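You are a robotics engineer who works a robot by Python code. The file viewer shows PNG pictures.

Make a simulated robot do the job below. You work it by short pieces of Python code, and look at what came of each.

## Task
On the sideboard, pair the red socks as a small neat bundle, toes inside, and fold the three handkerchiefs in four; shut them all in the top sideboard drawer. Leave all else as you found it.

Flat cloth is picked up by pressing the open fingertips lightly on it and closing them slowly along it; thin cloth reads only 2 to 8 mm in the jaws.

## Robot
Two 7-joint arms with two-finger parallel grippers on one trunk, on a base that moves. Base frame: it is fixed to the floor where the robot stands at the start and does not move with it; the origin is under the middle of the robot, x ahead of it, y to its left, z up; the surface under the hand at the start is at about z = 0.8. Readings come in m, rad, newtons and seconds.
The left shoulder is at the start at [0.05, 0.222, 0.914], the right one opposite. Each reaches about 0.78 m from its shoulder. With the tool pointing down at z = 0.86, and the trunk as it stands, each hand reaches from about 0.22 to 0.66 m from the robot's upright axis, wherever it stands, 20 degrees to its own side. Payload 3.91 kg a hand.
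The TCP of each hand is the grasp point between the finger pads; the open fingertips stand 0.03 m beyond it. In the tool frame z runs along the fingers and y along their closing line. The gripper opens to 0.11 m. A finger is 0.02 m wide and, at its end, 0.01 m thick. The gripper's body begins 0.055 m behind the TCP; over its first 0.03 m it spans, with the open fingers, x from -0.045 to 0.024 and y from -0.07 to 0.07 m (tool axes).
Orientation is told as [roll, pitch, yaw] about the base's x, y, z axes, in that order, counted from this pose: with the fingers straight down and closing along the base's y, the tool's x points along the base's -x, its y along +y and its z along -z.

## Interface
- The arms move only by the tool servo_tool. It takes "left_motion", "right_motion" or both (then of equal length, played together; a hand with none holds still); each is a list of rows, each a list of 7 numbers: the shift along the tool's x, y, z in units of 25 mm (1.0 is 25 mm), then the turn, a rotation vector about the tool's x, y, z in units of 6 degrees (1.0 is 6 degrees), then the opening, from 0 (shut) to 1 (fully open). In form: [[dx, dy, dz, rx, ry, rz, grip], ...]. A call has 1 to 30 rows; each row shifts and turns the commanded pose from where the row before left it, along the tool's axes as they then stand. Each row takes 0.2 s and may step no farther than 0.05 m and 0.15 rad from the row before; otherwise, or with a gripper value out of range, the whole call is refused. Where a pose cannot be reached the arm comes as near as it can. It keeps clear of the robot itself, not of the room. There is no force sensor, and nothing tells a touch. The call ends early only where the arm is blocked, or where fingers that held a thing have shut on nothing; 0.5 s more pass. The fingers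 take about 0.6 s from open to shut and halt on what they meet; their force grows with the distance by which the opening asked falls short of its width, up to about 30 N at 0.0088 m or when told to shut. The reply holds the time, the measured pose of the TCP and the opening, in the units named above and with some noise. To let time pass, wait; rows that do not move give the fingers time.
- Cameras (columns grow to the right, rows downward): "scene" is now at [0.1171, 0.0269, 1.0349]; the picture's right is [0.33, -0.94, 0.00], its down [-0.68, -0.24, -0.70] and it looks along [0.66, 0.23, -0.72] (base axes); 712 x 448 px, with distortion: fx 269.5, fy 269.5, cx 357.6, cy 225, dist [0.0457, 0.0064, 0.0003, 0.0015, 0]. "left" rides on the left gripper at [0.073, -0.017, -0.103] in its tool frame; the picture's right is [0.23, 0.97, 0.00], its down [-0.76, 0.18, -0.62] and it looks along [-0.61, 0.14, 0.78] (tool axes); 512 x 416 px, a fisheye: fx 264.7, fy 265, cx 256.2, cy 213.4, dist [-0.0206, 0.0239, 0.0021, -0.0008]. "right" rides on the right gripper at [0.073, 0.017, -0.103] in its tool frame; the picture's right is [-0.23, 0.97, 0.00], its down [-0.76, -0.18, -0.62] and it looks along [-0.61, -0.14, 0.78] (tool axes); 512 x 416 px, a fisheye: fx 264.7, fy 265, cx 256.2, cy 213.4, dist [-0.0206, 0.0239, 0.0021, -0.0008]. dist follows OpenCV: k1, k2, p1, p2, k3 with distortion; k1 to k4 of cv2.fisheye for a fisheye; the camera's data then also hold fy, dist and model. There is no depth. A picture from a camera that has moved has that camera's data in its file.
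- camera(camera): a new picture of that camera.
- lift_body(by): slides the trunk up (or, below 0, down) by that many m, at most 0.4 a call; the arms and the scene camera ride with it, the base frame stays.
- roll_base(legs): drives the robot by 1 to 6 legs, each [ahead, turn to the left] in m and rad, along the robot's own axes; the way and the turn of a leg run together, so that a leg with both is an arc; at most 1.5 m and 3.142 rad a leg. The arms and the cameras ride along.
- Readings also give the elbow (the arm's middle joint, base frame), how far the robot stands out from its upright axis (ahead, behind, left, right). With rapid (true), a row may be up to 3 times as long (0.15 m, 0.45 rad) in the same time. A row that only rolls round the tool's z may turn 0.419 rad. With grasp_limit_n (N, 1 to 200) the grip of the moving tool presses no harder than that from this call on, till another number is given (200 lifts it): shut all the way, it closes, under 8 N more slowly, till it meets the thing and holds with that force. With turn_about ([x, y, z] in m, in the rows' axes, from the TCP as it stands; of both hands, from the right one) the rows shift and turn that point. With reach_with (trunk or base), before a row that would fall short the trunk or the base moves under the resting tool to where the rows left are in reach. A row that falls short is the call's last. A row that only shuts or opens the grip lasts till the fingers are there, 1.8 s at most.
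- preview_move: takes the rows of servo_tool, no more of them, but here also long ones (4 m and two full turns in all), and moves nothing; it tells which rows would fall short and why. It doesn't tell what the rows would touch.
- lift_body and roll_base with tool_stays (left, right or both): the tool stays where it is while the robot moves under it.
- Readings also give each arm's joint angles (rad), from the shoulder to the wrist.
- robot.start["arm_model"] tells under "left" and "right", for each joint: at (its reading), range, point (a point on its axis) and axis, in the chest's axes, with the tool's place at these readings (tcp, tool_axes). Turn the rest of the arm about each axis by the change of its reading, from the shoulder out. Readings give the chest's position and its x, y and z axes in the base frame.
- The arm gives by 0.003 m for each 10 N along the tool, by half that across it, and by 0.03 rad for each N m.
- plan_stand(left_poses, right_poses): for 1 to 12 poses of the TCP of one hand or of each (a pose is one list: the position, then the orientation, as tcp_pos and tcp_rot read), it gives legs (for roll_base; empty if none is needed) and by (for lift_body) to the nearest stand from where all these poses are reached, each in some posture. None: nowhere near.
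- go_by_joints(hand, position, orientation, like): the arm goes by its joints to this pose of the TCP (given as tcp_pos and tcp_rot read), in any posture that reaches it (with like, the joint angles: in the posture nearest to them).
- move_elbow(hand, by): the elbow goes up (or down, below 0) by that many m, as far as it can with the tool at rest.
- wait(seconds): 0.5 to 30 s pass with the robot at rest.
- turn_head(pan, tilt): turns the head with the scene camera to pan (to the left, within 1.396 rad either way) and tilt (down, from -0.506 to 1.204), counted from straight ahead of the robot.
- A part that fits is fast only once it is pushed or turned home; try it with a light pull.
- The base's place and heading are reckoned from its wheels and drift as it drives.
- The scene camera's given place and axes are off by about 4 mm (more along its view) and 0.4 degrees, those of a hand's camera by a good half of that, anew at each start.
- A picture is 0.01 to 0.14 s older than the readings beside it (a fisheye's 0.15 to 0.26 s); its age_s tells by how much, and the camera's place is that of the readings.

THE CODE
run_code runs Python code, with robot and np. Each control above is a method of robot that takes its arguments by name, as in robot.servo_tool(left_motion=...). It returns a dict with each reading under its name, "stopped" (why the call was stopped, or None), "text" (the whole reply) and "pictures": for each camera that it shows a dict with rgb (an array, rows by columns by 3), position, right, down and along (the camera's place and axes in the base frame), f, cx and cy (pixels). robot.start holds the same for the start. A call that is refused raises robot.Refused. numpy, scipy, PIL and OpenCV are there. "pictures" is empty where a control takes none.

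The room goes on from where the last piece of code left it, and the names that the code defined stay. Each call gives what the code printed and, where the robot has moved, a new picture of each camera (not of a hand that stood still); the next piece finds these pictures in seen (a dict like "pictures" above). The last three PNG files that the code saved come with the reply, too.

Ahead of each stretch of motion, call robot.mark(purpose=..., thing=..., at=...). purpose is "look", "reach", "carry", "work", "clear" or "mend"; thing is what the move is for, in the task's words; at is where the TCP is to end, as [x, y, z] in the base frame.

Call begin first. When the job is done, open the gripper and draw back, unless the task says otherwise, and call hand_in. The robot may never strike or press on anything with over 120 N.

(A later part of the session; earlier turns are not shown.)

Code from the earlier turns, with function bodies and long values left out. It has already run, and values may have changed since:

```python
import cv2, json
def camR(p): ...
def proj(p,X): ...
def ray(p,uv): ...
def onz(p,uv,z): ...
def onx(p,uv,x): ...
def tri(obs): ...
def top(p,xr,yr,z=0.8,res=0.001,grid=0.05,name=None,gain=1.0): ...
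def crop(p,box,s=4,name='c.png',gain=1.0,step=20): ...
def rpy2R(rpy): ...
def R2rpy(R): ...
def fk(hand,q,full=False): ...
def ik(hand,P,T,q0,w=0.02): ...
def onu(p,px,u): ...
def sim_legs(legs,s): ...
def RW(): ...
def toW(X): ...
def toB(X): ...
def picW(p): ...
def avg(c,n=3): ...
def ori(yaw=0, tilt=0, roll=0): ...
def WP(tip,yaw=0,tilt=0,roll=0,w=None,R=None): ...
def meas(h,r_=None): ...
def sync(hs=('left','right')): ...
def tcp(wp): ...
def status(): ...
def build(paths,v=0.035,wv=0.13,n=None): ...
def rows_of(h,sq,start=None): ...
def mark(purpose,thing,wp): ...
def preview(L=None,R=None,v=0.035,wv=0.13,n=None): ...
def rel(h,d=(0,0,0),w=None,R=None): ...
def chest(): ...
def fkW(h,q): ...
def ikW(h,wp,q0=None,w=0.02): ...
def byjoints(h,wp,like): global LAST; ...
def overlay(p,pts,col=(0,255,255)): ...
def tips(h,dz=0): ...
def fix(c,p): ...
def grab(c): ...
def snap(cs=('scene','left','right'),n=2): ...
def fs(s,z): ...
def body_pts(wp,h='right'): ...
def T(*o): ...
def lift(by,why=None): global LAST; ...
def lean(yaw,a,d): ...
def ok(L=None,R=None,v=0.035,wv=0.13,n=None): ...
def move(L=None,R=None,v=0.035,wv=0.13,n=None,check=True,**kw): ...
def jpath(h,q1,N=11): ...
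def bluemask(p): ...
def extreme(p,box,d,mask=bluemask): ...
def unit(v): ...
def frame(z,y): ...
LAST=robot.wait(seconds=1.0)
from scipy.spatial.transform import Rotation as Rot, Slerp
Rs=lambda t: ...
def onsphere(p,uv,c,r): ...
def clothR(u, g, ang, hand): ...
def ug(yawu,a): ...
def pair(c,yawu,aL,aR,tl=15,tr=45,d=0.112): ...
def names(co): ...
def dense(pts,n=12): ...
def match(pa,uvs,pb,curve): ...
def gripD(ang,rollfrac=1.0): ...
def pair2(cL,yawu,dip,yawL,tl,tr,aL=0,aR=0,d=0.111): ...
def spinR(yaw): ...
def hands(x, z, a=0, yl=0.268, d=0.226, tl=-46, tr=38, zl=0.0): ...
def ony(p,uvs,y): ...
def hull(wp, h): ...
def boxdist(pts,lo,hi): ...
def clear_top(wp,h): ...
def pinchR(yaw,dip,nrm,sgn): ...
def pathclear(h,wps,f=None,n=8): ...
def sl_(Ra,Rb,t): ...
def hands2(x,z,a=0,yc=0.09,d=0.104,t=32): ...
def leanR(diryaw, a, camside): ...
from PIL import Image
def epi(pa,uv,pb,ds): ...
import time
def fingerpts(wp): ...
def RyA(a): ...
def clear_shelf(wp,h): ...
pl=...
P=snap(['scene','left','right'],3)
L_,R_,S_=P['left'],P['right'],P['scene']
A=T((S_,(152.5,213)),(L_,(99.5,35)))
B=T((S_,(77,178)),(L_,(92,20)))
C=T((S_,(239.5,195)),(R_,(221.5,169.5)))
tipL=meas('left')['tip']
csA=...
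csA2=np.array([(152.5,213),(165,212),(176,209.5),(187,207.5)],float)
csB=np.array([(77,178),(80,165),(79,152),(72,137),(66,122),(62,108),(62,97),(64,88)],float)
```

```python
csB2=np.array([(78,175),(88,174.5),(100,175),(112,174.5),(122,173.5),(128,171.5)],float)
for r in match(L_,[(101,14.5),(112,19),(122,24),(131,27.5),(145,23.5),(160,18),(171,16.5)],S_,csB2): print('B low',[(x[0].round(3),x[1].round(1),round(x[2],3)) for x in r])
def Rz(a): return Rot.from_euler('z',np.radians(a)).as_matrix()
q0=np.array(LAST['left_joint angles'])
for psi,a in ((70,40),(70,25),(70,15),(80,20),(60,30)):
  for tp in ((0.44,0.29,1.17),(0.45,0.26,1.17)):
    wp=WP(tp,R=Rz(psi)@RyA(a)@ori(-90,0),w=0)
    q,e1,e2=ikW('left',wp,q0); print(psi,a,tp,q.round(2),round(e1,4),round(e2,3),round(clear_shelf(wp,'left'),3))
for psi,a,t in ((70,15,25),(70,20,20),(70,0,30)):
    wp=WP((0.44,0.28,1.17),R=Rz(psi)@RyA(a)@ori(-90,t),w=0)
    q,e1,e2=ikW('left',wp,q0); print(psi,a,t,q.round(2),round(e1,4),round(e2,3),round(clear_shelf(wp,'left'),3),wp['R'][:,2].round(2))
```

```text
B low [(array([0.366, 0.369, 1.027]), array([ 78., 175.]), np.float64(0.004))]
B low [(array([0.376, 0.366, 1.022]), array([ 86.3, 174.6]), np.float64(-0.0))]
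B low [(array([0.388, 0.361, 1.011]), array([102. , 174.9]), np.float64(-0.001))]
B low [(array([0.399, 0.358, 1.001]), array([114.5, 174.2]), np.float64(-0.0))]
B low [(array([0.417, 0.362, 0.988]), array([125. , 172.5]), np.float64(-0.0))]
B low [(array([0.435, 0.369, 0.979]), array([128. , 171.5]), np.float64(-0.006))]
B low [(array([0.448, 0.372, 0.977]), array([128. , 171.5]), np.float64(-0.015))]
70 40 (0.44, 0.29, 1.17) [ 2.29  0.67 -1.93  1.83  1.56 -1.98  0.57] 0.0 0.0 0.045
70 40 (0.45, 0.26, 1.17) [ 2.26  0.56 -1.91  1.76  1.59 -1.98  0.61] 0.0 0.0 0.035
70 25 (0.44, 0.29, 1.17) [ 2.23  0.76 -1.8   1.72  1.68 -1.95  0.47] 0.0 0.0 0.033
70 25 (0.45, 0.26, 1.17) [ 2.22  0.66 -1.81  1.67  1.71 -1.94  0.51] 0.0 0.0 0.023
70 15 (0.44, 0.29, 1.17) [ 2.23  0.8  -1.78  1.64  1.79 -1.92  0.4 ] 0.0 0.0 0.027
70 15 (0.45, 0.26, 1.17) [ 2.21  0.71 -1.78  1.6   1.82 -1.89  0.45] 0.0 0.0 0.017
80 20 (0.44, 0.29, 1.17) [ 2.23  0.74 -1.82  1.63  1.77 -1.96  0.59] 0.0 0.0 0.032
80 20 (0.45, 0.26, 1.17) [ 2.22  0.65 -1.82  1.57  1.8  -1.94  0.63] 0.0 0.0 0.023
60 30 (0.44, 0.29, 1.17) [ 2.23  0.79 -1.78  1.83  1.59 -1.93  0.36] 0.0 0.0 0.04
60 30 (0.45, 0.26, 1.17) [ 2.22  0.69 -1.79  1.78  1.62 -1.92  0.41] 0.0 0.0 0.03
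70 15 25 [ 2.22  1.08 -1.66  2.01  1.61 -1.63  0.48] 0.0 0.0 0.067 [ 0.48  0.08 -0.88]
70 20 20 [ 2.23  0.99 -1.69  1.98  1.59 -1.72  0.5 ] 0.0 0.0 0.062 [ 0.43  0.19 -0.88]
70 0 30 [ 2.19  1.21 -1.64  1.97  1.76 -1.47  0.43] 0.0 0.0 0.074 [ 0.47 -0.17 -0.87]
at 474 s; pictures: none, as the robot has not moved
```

```python
hl=[WP((0.44,0.29,1.17),R=Rz(40)@RyA(33)@ori(-90,7),w=0),WP((0.45,0.29,1.17),R=Rz(80)@RyA(26)@ori(-90,14),w=0)]
hr=[WP((0.37,0.10,0.99),78,65,w=0.05),WP((0.342,0.155,1.035),70,85,w=0.05)]
print(pathclear('left',hl,clear_shelf),pathclear('right',hr))
q=np.array(LAST['right_joint angles'])
for w_ in hr+[WP((0.375,0.255,1.033),70,85,w=0.05)]:
    q,e1,e2=ikW('right',w_,q); print(q.round(2),round(e1,4),round(e2,3))
if ok(L=hl,R=hr,wv=0.1):
    mark('reach','green handkerchief',hr[-1])
    move(L=hl,R=hr,wv=0.1)
    time.sleep(1.5)
    P=snap(['scene','left','right'],3); L_,R_,S_=P['left'],P['right'],P['scene']
    crop(S_,(40,0,340,250),4,'a.png',1.9,10)
    crop(L_,(60,0,460,260),3,'b.png',2.0,20)
    crop(R_,(120,40,400,290),4,'c.png',1.7,10)
```

```text
[0.057, 0.0497] [0.1388, 0.1508]
[ 0.88  0.6  -1.18  2.14  1.03 -0.69  0.05] 0.0 0.0
[ 0.46  0.33 -1.01  2.21  0.47 -0.62  0.16] 0.0 0.0
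[ 0.57  0.   -1.07  1.85  0.41 -0.59  0.14] 0.0 0.0
left tip [0.4489 0.2924 1.1695] err(mm) [-1.1  2.4 -0.5] rot err [-0.1 -0.3  0.5] w 0.002 q [ 2.29  0.83 -1.84  1.86  1.59 -1.82  0.65] elb [0.21 0.43 1.31]
right tip [0.3438 0.1554 1.0353] err(mm) [1.8 0.4 0.3] rot err [-0.1  0.3 -0.2] w 0.049 q [ 0.55  0.37 -1.08  2.21  0.39 -0.59  0.31] elb [ 0.21 -0.31  0.94]
chest [ 0.    -0.     1.176] t 477.4 stopped None
at 479 s; pictures: scene, right, left, a.png, b.png, c.png
```

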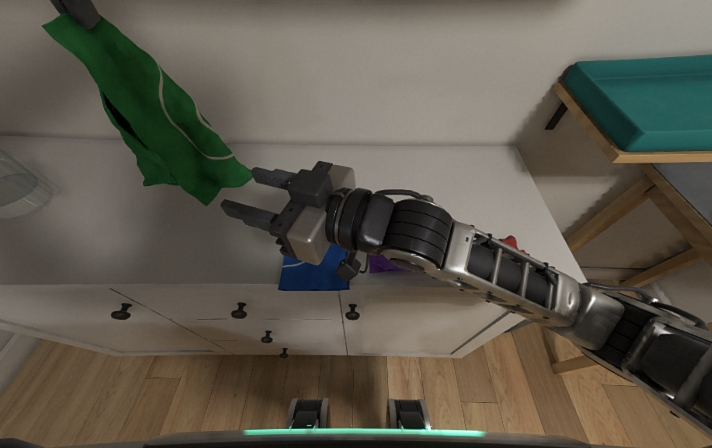

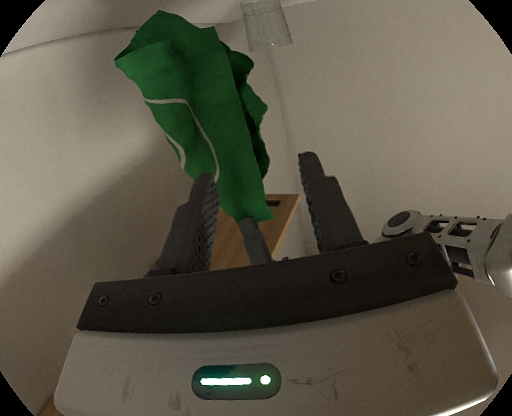

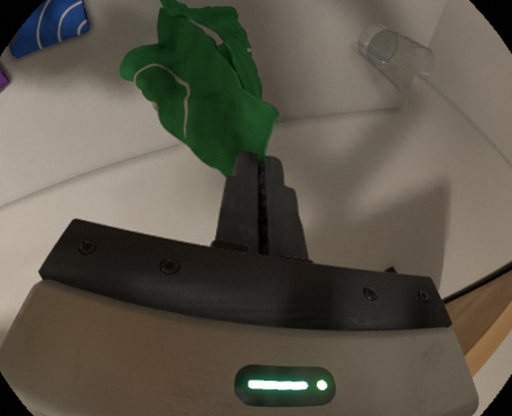

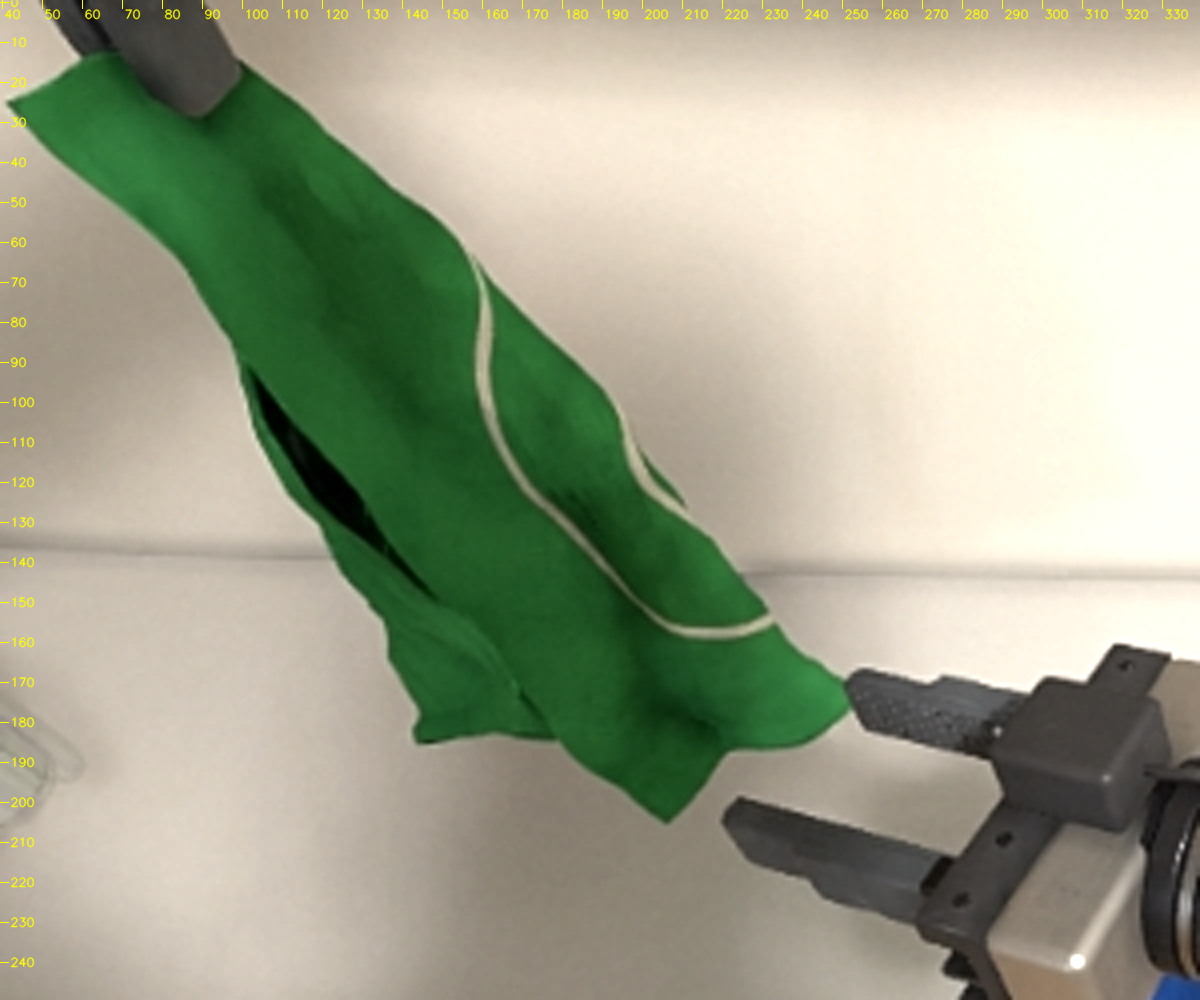

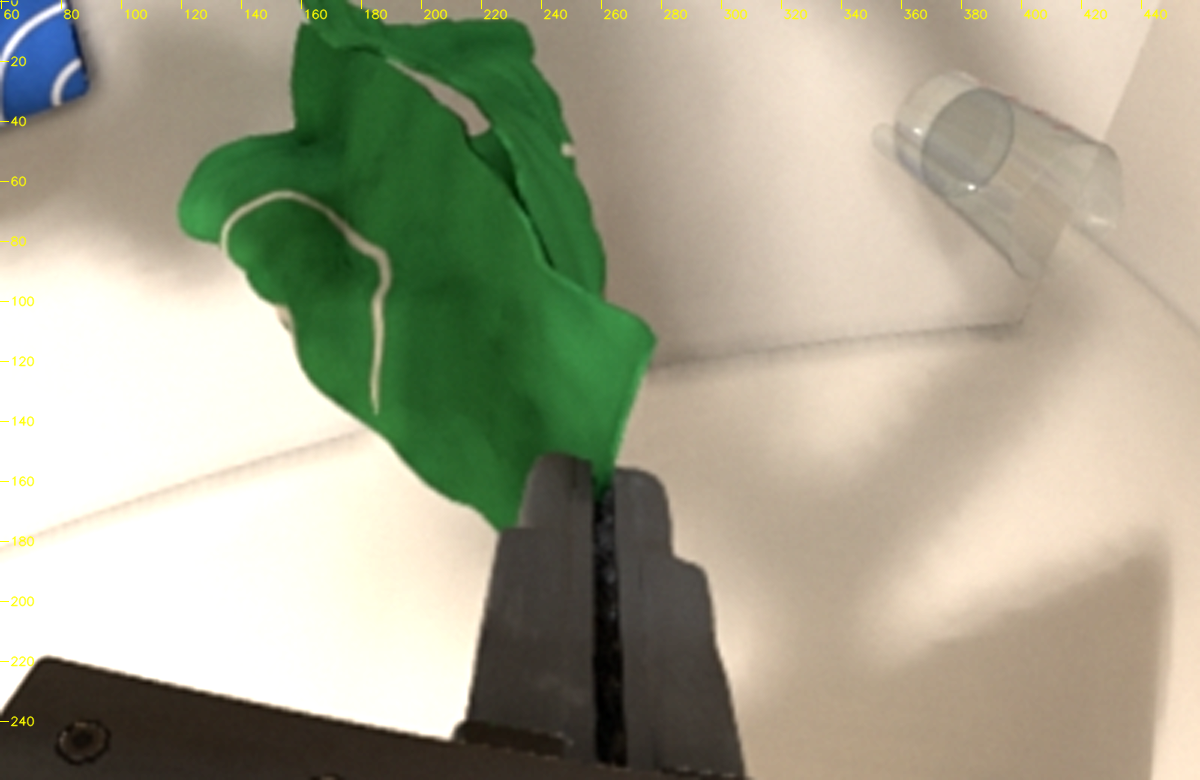

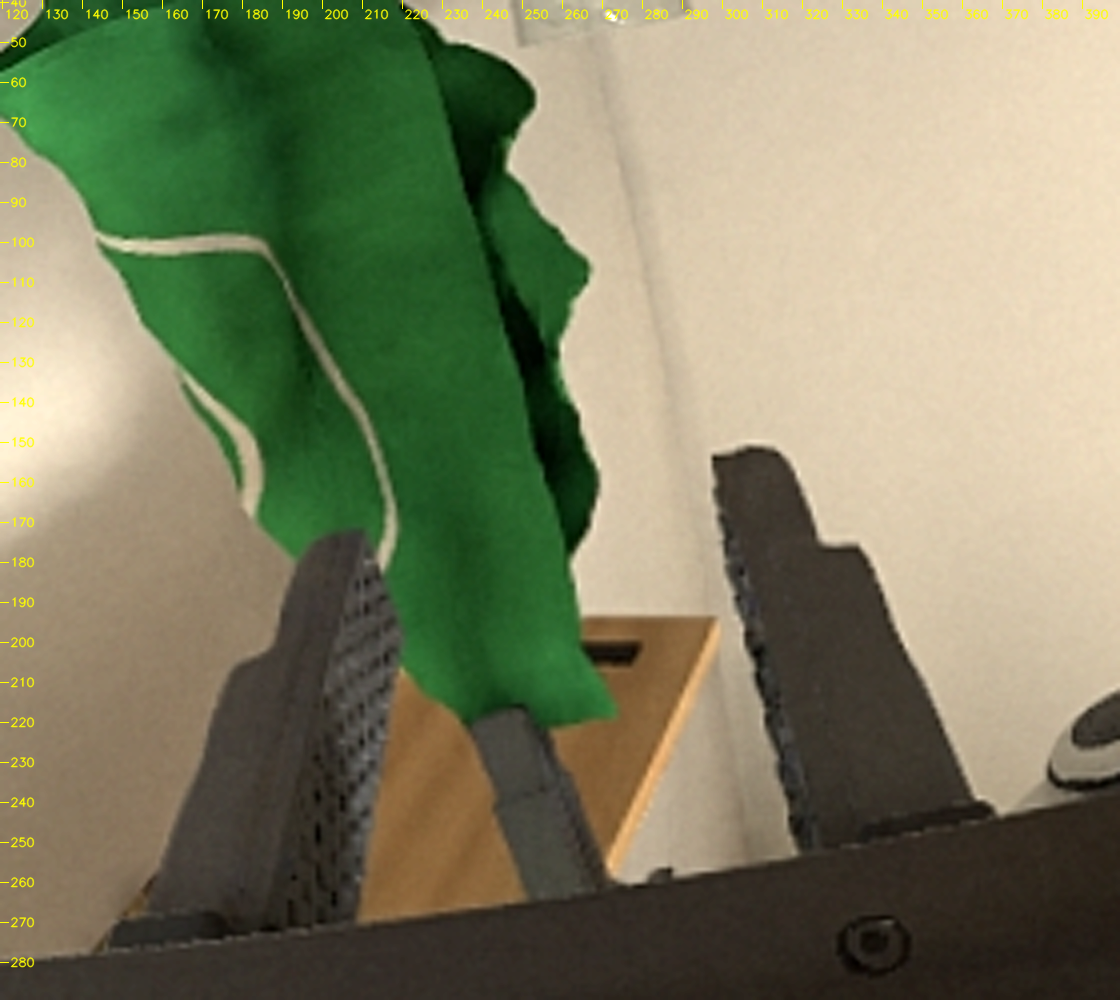

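```python
crop(R_,(100,0,300,160),6,'c.png',1.9,10)
print('H');H=T((S_,(41,25)),(R_,(273,218)),(L_,(278,113)))
print('B');B=T((S_,(143,185)),(R_,(267,107)))
print('A');A=T((S_,(206,205)),(L_,(159.5,7)))
print(proj(R_,A[None]))
csA=np.array([(206,205),(195,196),(185,191),(178,184),(165,168),(148,149),(136,134),(120,112),(98,85),(85,65),(70,51),(55,40),(41,25)],float)
for r in match(R_,[(224,45),(230,65),(237,90),(245,118),(253,150),(261,178),(264,200)],S_,csA): print('A up',[(x[0].round(3),x[1].round(1)) for x in r])
csA2=np.array([(206,205),(212,198),(220,187),(232,186),(240,185),(248,180),(251,175)],float)
for r in match(L_,[(158,15),(157,25),(157.5,35),(158,42),(145,44.5),(130,50),(121,62)],S_,csA2): print('A low',[(x[0].round(3),x[1].round(1)) for x in r])
```

```text
H
[0.4097 0.2988 1.1739] [0.001  0.0002 0.0012]
B
[0.3717 0.2895 1.0203] [0.0087 0.0087]
A
[0.4041 0.2676 0.928 ] [0.0015 0.0015]
[[213.00165619  25.23836321]]
A up [(array([0.395, 0.261, 0.951]), array([200.5, 200.5]))]
A up [(array([0.409, 0.289, 0.971]), array([179.2, 185.2]))]
A up [(array([0.409, 0.289, 1.   ]), array([168.2, 172. ]))]
A up [(array([0.411, 0.294, 1.033]), array([150.8, 152.2]))]
A up [(array([0.411, 0.293, 1.073]), array([130.7, 126.7]))]
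A up [(array([0.408, 0.289, 1.107]), array([110.8, 100.8]))]
A up [(array([0.411, 0.289, 1.139]), array([87.2, 68.3]))]
A low [(array([0.413, 0.266, 0.926]), array([208. , 202.7]))]
A low [(array([0.426, 0.263, 0.925]), array([212.7, 197.1]))]
A low [(array([0.44 , 0.263, 0.922]), array([216. , 192.5]))]
A low [(array([0.451, 0.262, 0.921]), array([218.7, 188.8]))]
A low [(array([0.447, 0.246, 0.931]), array([225. , 186.6]))]
A low [(array([0.449, 0.226, 0.931]), array([236.7, 185.4]))]
A low [(array([0.463, 0.212, 0.93 ]), array([246.7, 180.8]))]
at 479 s; pictures: c.png
```

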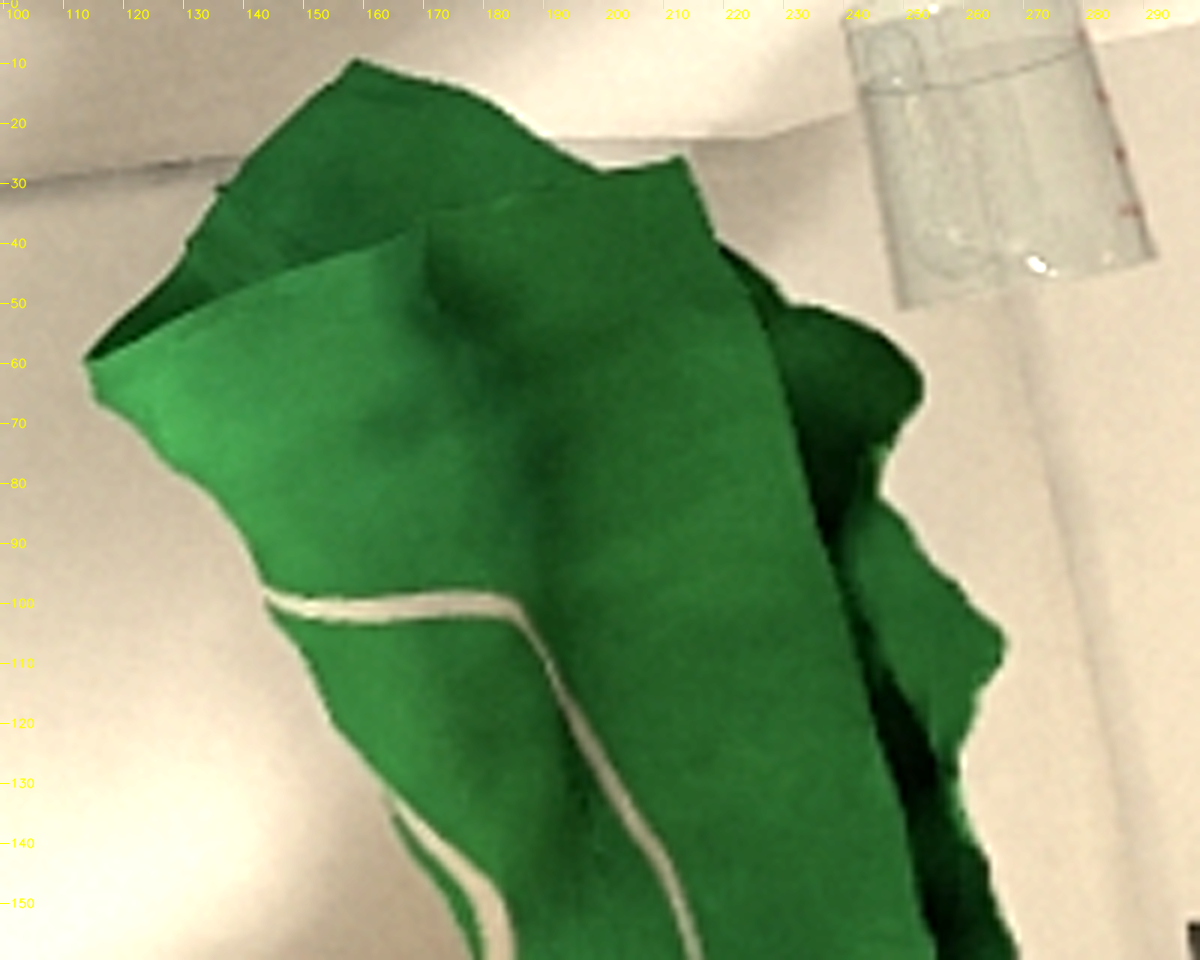

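```python
tip0=meas('left')['tip']; qL=np.array(LAST['left_joint angles']); qR=np.array(LAST['right_joint angles'])
g0=unit(np.array([1,-0.10,-0.1])); up0=unit(np.array([0.1,0.28,0.95]))
for dpsi,tp,a,t in ((0,(0.45,0.20,1.21),26,14),(25,(0.45,0.24,1.21),20,22),(40,(0.45,0.25,1.21),12,26),(40,(0.45,0.25,1.20),20,26)):
    wp=WP(tp,R=Rz(80+dpsi)@RyA(a)@ori(-90,t),w=0)
    q,e1,e2=ikW('left',wp,qL); print(dpsi,'L',q.round(2),round(e1,4),round(e2,3),round(clear_shelf(wp,'left'),3),wp['R'][:,2].round(2))
    A2=np.array(tp)+Rz(dpsi)@(A-tip0); g_=Rz(dpsi)@g0; u_=Rz(dpsi)@up0; u_=unit(u_-(u_@g_)*g_)
    for ang in (20,32):
        Rr=clothR(-u_,g_,ang,'right'); wr=WP(A2+0.017*(g_+u_)+0.005*Rr[:,2],R=Rr,w=0.05)
        pre=WP(wr['tip']-0.06*Rr[:,2],R=Rr,w=0.05)
        for w_ in (pre,wr):
            q,e1,e2=ikW('right',w_,qR); print('   R',ang,w_['tip'].round(3),Rr[:,2].round(2),q.round(2),round(e1,4),round(e2,3),round(clear_top(w_,'right'),3),'wrist',(w_['tip']-0.22*Rr[:,2]).round(2))
```

```text
0 L [ 2.32  0.54 -1.77  1.69  1.73 -1.88  0.76] 0.0 0.0 0.043 [ 0.31  0.38 -0.87]
   R 20 [0.371 0.178 0.97 ] [0.97 0.   0.23] [ 0.55 -0.31 -1.71  1.33 -1.22 -1.74  1.24] 0.0 0.0 0.058 wrist [0.16 0.18 0.92]
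   R 20 [0.429 0.178 0.984] [0.97 0.   0.23] [ 0.65 -0.3  -1.62  1.28 -1.14 -1.64  1.27] 0.0 0.0 0.053 wrist [0.22 0.18 0.93]
   R 32 [0.374 0.175 0.96 ] [0.9  0.06 0.42] [ 0.61 -0.28 -1.83  1.2  -1.3  -1.75  1.4 ] 0.0 0.0 0.019 wrist [0.18 0.16 0.87]
   R 32 [0.429 0.179 0.985] [0.9  0.06 0.42] [ 0.71 -0.28 -1.74  1.18 -1.23 -1.64  1.42] 0.0 0.0 0.024 wrist [0.23 0.16 0.89]
25 L [ 2.34  0.62 -1.81  1.7   1.71 -1.9   1.1 ] 0.0 0.0 0.044 [ 0.28  0.4  -0.87]
   R 20 [0.387 0.187 0.97 ] [0.88 0.41 0.23] [ 0.52 -0.02 -1.58  1.63 -1.27 -1.2   1.29] 0.0 0.0 0.047 wrist [0.19 0.1  0.92]
   R 20 [0.44  0.211 0.984] [0.88 0.41 0.23] [ 0.63 -0.1  -1.52  1.47 -1.19 -1.12  1.35] 0.0 0.0 0.047 wrist [0.25 0.12 0.93]
   R 32 [0.392 0.185 0.96 ] [0.79 0.44 0.42] [ 0.68 -0.03 -1.78  1.44 -1.41 -1.32  1.61] 0.0 0.0 0.013 wrist [0.22 0.09 0.87]
   R 32 [0.44  0.212 0.985] [0.79 0.44 0.42] [ 0.78 -0.11 -1.72  1.32 -1.32 -1.24  1.65] 0.0001 0.001 0.024 wrist [0.27 0.11 0.89]
40 L [ 2.35  0.66 -1.82  1.71  1.71 -1.88  1.36] 0.0 0.0 0.031 [ 0.29  0.38 -0.88]
   R 20 [0.403 0.182 0.97 ] [0.74 0.63 0.23] [ 0.53  0.15 -1.46  1.72 -1.3  -0.81  1.42] 0.0001 0.001 0.041 wrist [0.24 0.04 0.92]
   R 20 [0.448 0.22  0.984] [0.74 0.63 0.23] [ 0.64  0.02 -1.42  1.53 -1.24 -0.75  1.47] 0.0001 0.001 0.047 wrist [0.28 0.08 0.93]
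   R 32 [0.408 0.182 0.96 ] [0.65 0.63 0.42] [ 0.02 -0.12 -0.81  1.49  0.07  0.42 -0.48] 0.0 0.0 -0.002 wrist [0.26 0.04 0.87]
   R 32 [0.447 0.22  0.985] [0.65 0.63 0.42] [ 0.15 -0.25 -0.78  1.34  0.08  0.38 -0.48] 0.0 0.0 0.024 wrist [0.3  0.08 0.89]
40 L [ 2.32  0.59 -1.86  1.68  1.69 -1.94  1.33] 0.0 0.0 0.03 [ 0.23  0.49 -0.84]
   R 20 [0.403 0.182 0.96 ] [0.74 0.63 0.23] [ 0.56  0.15 -1.51  1.69 -1.31 -0.84  1.48] 0.0001 0.001 0.033 wrist [0.24 0.04 0.91]
   R 20 [0.448 0.22  0.974] [0.74 0.63 0.23] [ 0.66  0.02 -1.47  1.5  -1.26 -0.79  1.52] 0.0001 0.001 0.037 wrist [0.28 0.08 0.92]
   R 32 [0.408 0.182 0.95 ] [0.65 0.63 0.42] [ 0.02 -0.11 -0.81  1.45  0.09  0.46 -0.49] 0.0 0.0 -0.009 wrist [0.26 0.04 0.86]
   R 32 [0.447 0.22  0.975] [0.65 0.63 0.42] [ 0.16 -0.25 -0.79  1.31  0.1   0.42 -0.49] 0.0 0.0 0.014 wrist [0.3  0.08 0.88]
at 479 s; pictures: none, as the robot has not moved
```

```python
hl=[WP((0.45,0.27,1.21),R=Rz(120)@RyA(12)@ori(-90,26),w=0)]
g_=Rz(40)@g0; u_=Rz(40)@up0; u_=unit(u_-(u_@g_)*g_)
Rr=clothR(-u_,g_,18,'right')
hr=[WP((0.383,0.182,0.968),R=Rr,w=0.05)]
print(pathclear('left',hl,clear_shelf),pathclear('right',hr))
if ok(L=hl,R=hr,wv=0.09):
    mark('reach','green handkerchief',hr[-1])
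    move(L=hl,R=hr,wv=0.09)
    time.sleep(1.8)
    P=snap(['scene','left','right'],3); L_,R_,S_=P['left'],P['right'],P['scene']
    crop(S_,(40,0,340,250),4,'a.png',1.9,10)
    crop(L_,(60,0,460,260),3,'b.png',2.0,20)
    crop(R_,(120,20,400,280),4,'c.png',1.7,10)
```

```text
[0.0308] [0.0468]
left tip [0.4482 0.2729 1.2101] err(mm) [-1.8  2.9  0.1] rot err [ 0.1 -0.5  0.5] w 0.002 q [ 2.46  0.7  -1.97  1.73  1.75 -1.8   1.31] elb [0.2  0.4  1.36]
right tip [0.3839 0.1826 0.9686] err(mm) [0.9 0.6 0.6] rot err [ 0.2  0.4 -0.1] w 0.049 q [ 0.22  0.08 -1.2   1.78 -1.39 -0.56  1.21] elb [ 0.13 -0.23  0.89]
chest [0.    0.    1.176] t 482.0 stopped None
at 483 s; pictures: scene, right, left, a.png, b.png, c.png
```

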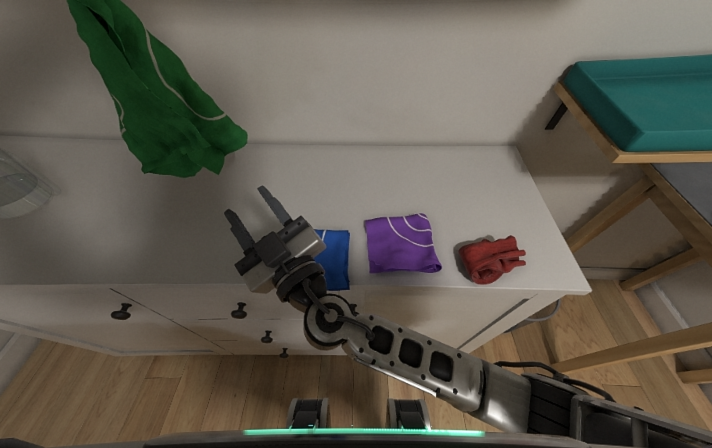

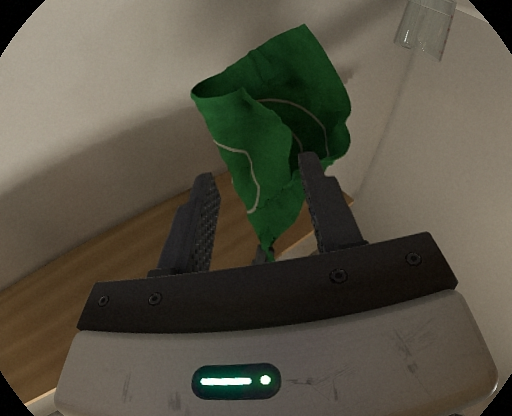

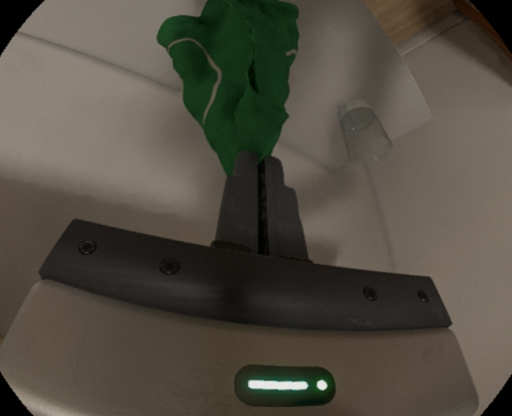

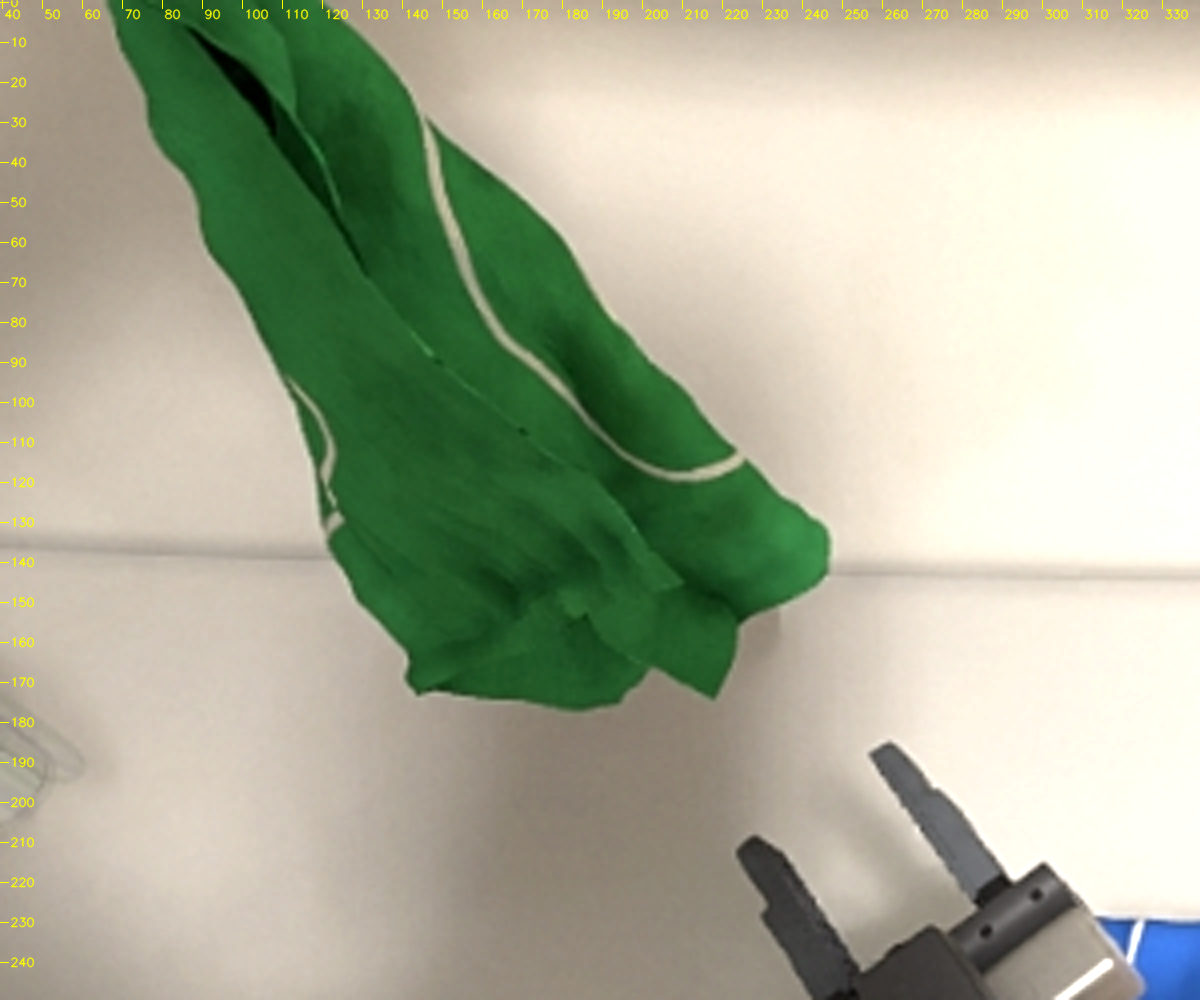

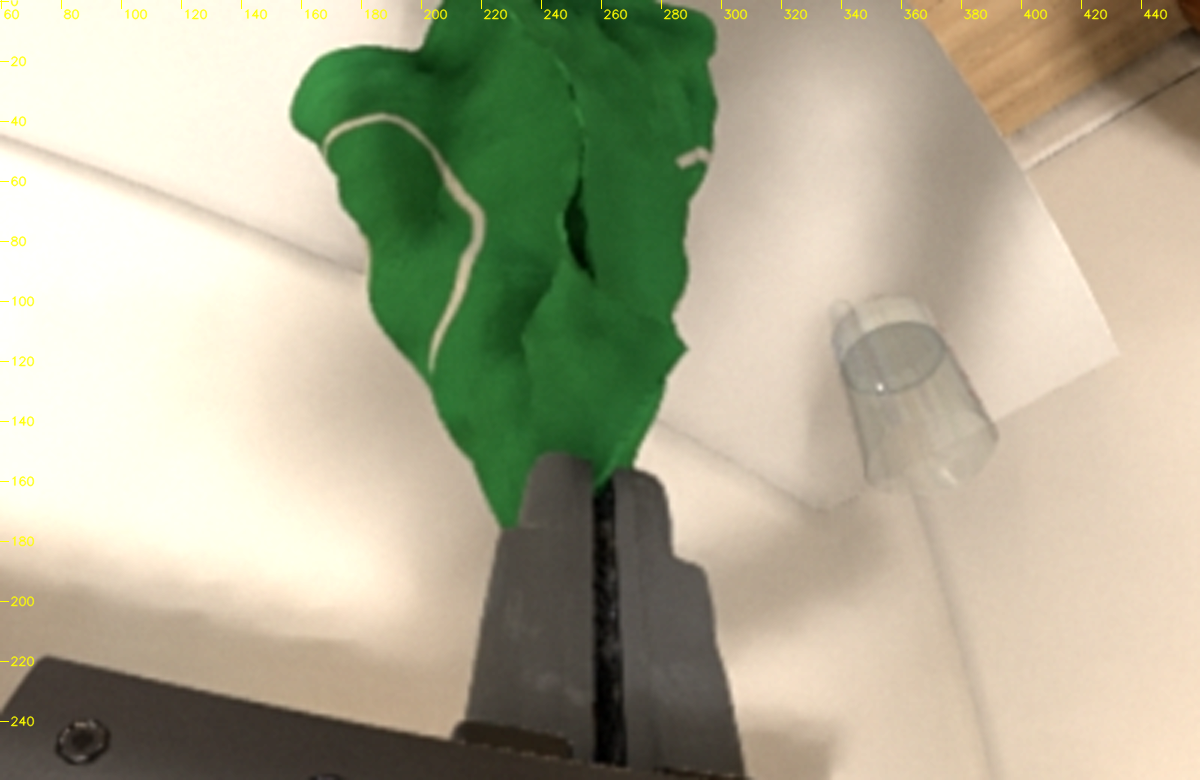

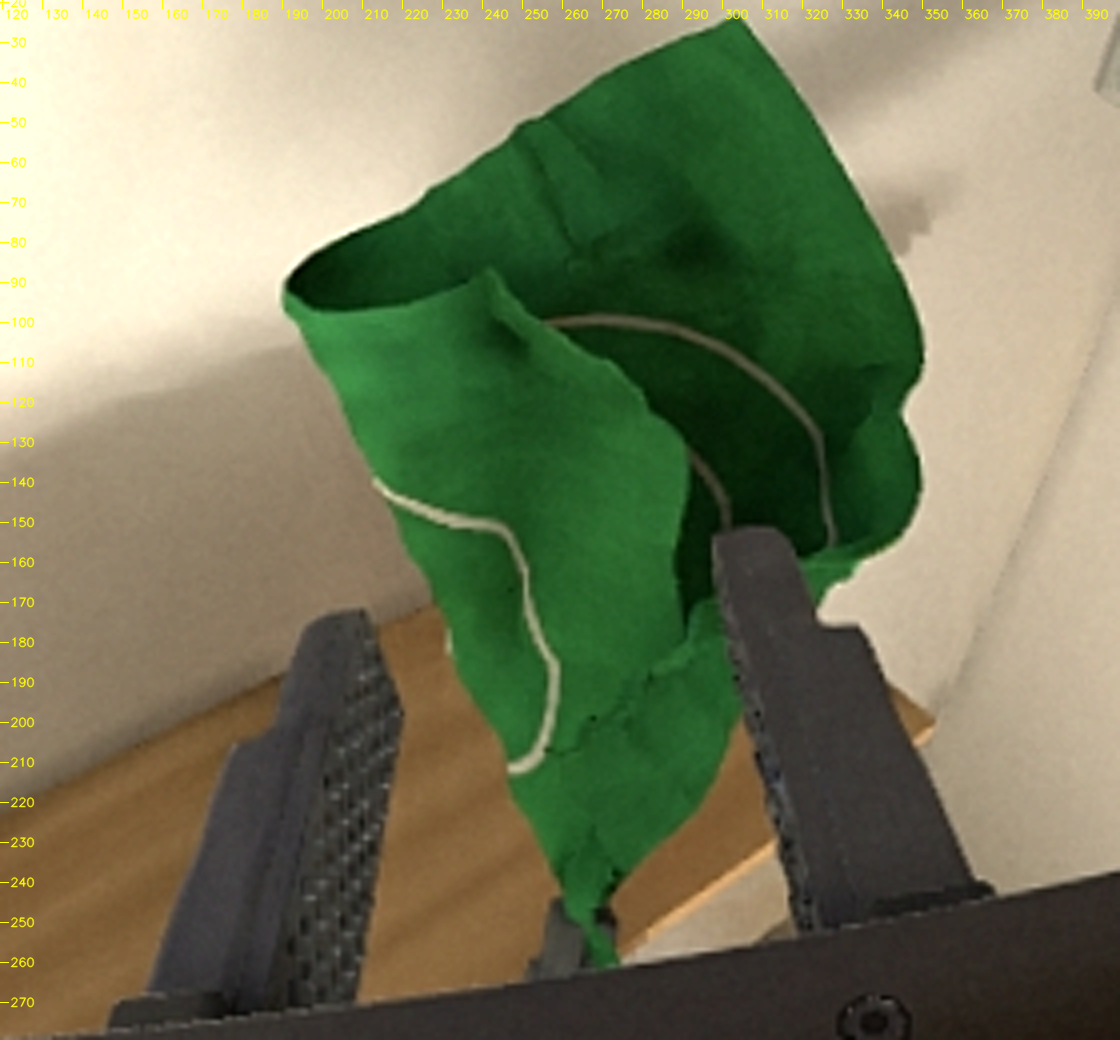

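```python
P=snap(['scene','right'],3); R_,S_=P['right'],P['scene']
crop(R_,(200,60,320,180),8,'c.png',2.0,10); crop(S_,(160,120,260,200),10,'a.png',2.2,10)
A=T((S_,(218,174)),(R_,(242,86.5)))
cs=np.array([(218,174),(210,170.5),(202,166),(193,161),(186,154),(175,140),(160,115)],float)
for r in match(R_,[(248,96),(255,102),(262,106),(270,110),(280,121),(291,131),(290,150)],S_,cs): print('A up',[(x[0].round(3),x[1].round(1),round(x[2],4)) for x in r])
cs2=np.array([(218,174),(221,168),(223.5,162),(224,156),(235,151),(245,144)],float)
for r in match(R_,[(240,88),(236,90),(230,93),(215,97),(200,97)],S_,cs2): print('A low',[(x[0].round(3),x[1].round(1),round(x[2],4)) for x in r])
print('B');T((S_,(209.5,145.5)),(R_,(256,207)))
```

```text
[0.4597 0.2417 0.9545] [0.0112 0.0112]
A up [(array([0.458, 0.233, 0.96 ]), array([218., 174.]), np.float64(0.0174))]
A up [(array([0.451, 0.235, 0.964]), array([218., 174.]), np.float64(0.0116))]
A up [(array([0.445, 0.238, 0.966]), array([218., 174.]), np.float64(0.006))]
A up [(array([0.439, 0.241, 0.968]), array([218., 174.]), np.float64(-0.0005))]
A up [(array([0.437, 0.252, 0.981]), array([206.7, 168.6]), np.float64(-0.0001))]
A up [(array([0.444, 0.277, 1.003]), array([186., 154.]), np.float64(-0.0012))]
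A up [(array([0.432, 0.266, 1.014]), array([186., 154.]), np.float64(-0.0003))]
A low [(array([0.486, 0.245, 0.966]), array([224., 156.]), np.float64(0.0006))]
A low [(array([0.487, 0.241, 0.967]), array([225.8, 155.2]), np.float64(0.001))]
A low [(array([0.488, 0.236, 0.969]), array([228.6, 153.9]), np.float64(0.0016))]
A low [(array([0.495, 0.223, 0.973]), array([236.7, 149.8]), np.float64(0.0003))]
A low [(array([0.506, 0.214, 0.974]), array([243.3, 145.2]), np.float64(0.0008))]
B
[0.4144 0.212  1.0443] [0.0005 0.0005]
at 483 s; pictures: c.png, a.png
```

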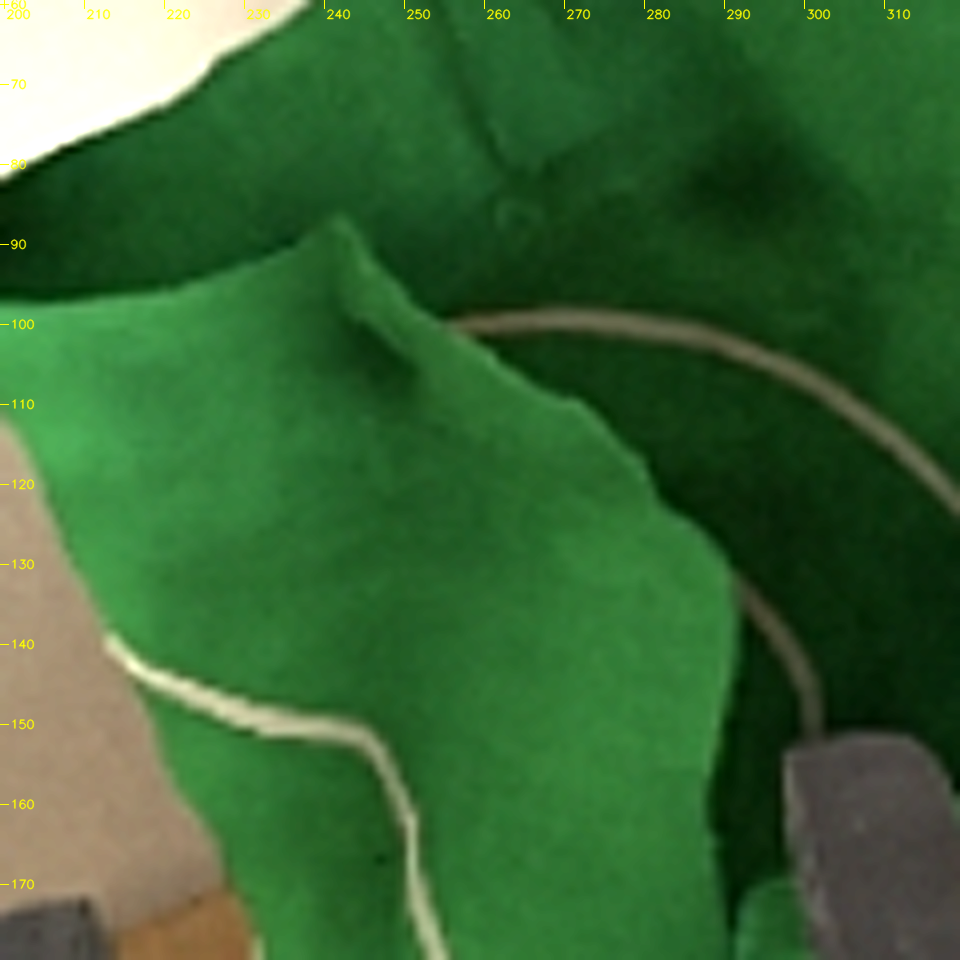

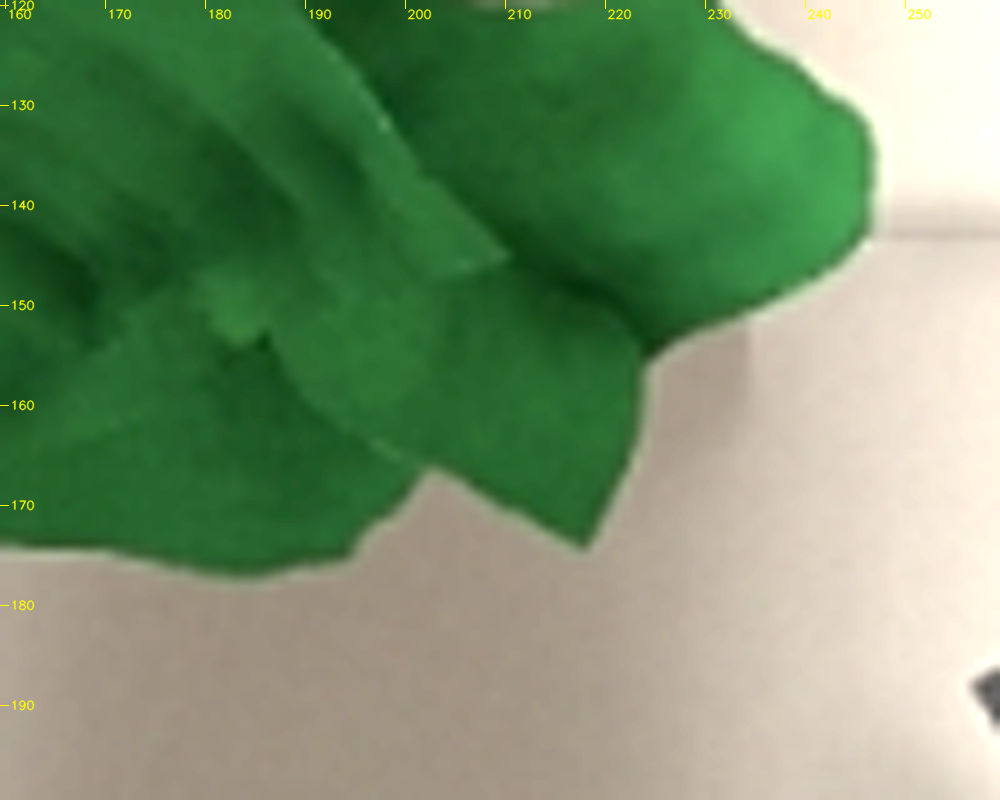

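```python
A=np.array([0.439,0.241,0.968]); g_=unit(np.array([1,0.12,-0.05])); u_=unit(np.array([0,0.60,0.80])); u_=unit(u_-(u_@g_)*g_)
n_=np.cross(g_,u_); z_=unit(np.array([0.79,0.52,0.33])); 
Rc=clothR(-u_,g_,32,'right'); y_=Rc[:,1]-(Rc[:,1]@z_)*z_; y_=unit(y_); Rr=np.column_stack([np.cross(y_,z_),y_,z_])
GA=WP(A+0.017*(g_+u_)+0.004*z_,R=Rr,w=0.044); pre=WP(GA['tip']-0.05*z_,R=Rr,w=0.044)
print(Rr.round(2),GA['tip'].round(3),pre['tip'].round(3),pathclear('right',[pre,GA]))
if ok(R=[pre,GA],v=[0.02,0.015]):
    mark('reach','green handkerchief',GA)
    move(R=[pre,GA],v=[0.02,0.015])
    P=snap(['scene','right'],3); R_,S_=P['right'],P['scene']
    crop(R_,(150,60,370,270),5,'c.png',2.0,10); crop(S_,(130,90,290,230),7,'a.png',2.2,10)
```

```text
[[ 0.57 -0.22  0.79]
 [-0.43  0.74  0.52]
 [-0.7  -0.64  0.33]] [0.458 0.255 0.982] [0.419 0.229 0.966] [0.021, 0.023]
left tip [0.4483 0.2729 1.2096] err(mm) [-1.7  2.9 -0.4] rot err [ 0.1 -0.4  0.4] w 0.002 q [ 2.46  0.7  -1.97  1.74  1.75 -1.8   1.31] elb [0.2  0.4  1.36]
right tip [0.4599 0.2554 0.9825] err(mm) [1.4 0.1 0.4] rot err [-0.   0.2 -0.1] w 0.0428 q [ 0.52 -0.22 -1.3   1.21 -1.62 -0.78  1.2 ] elb [ 0.2  -0.13  0.93]
chest [ 0.    -0.     1.176] t 485.2 stopped None
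at 485 s; pictures: scene, right, c.png, a.png
```

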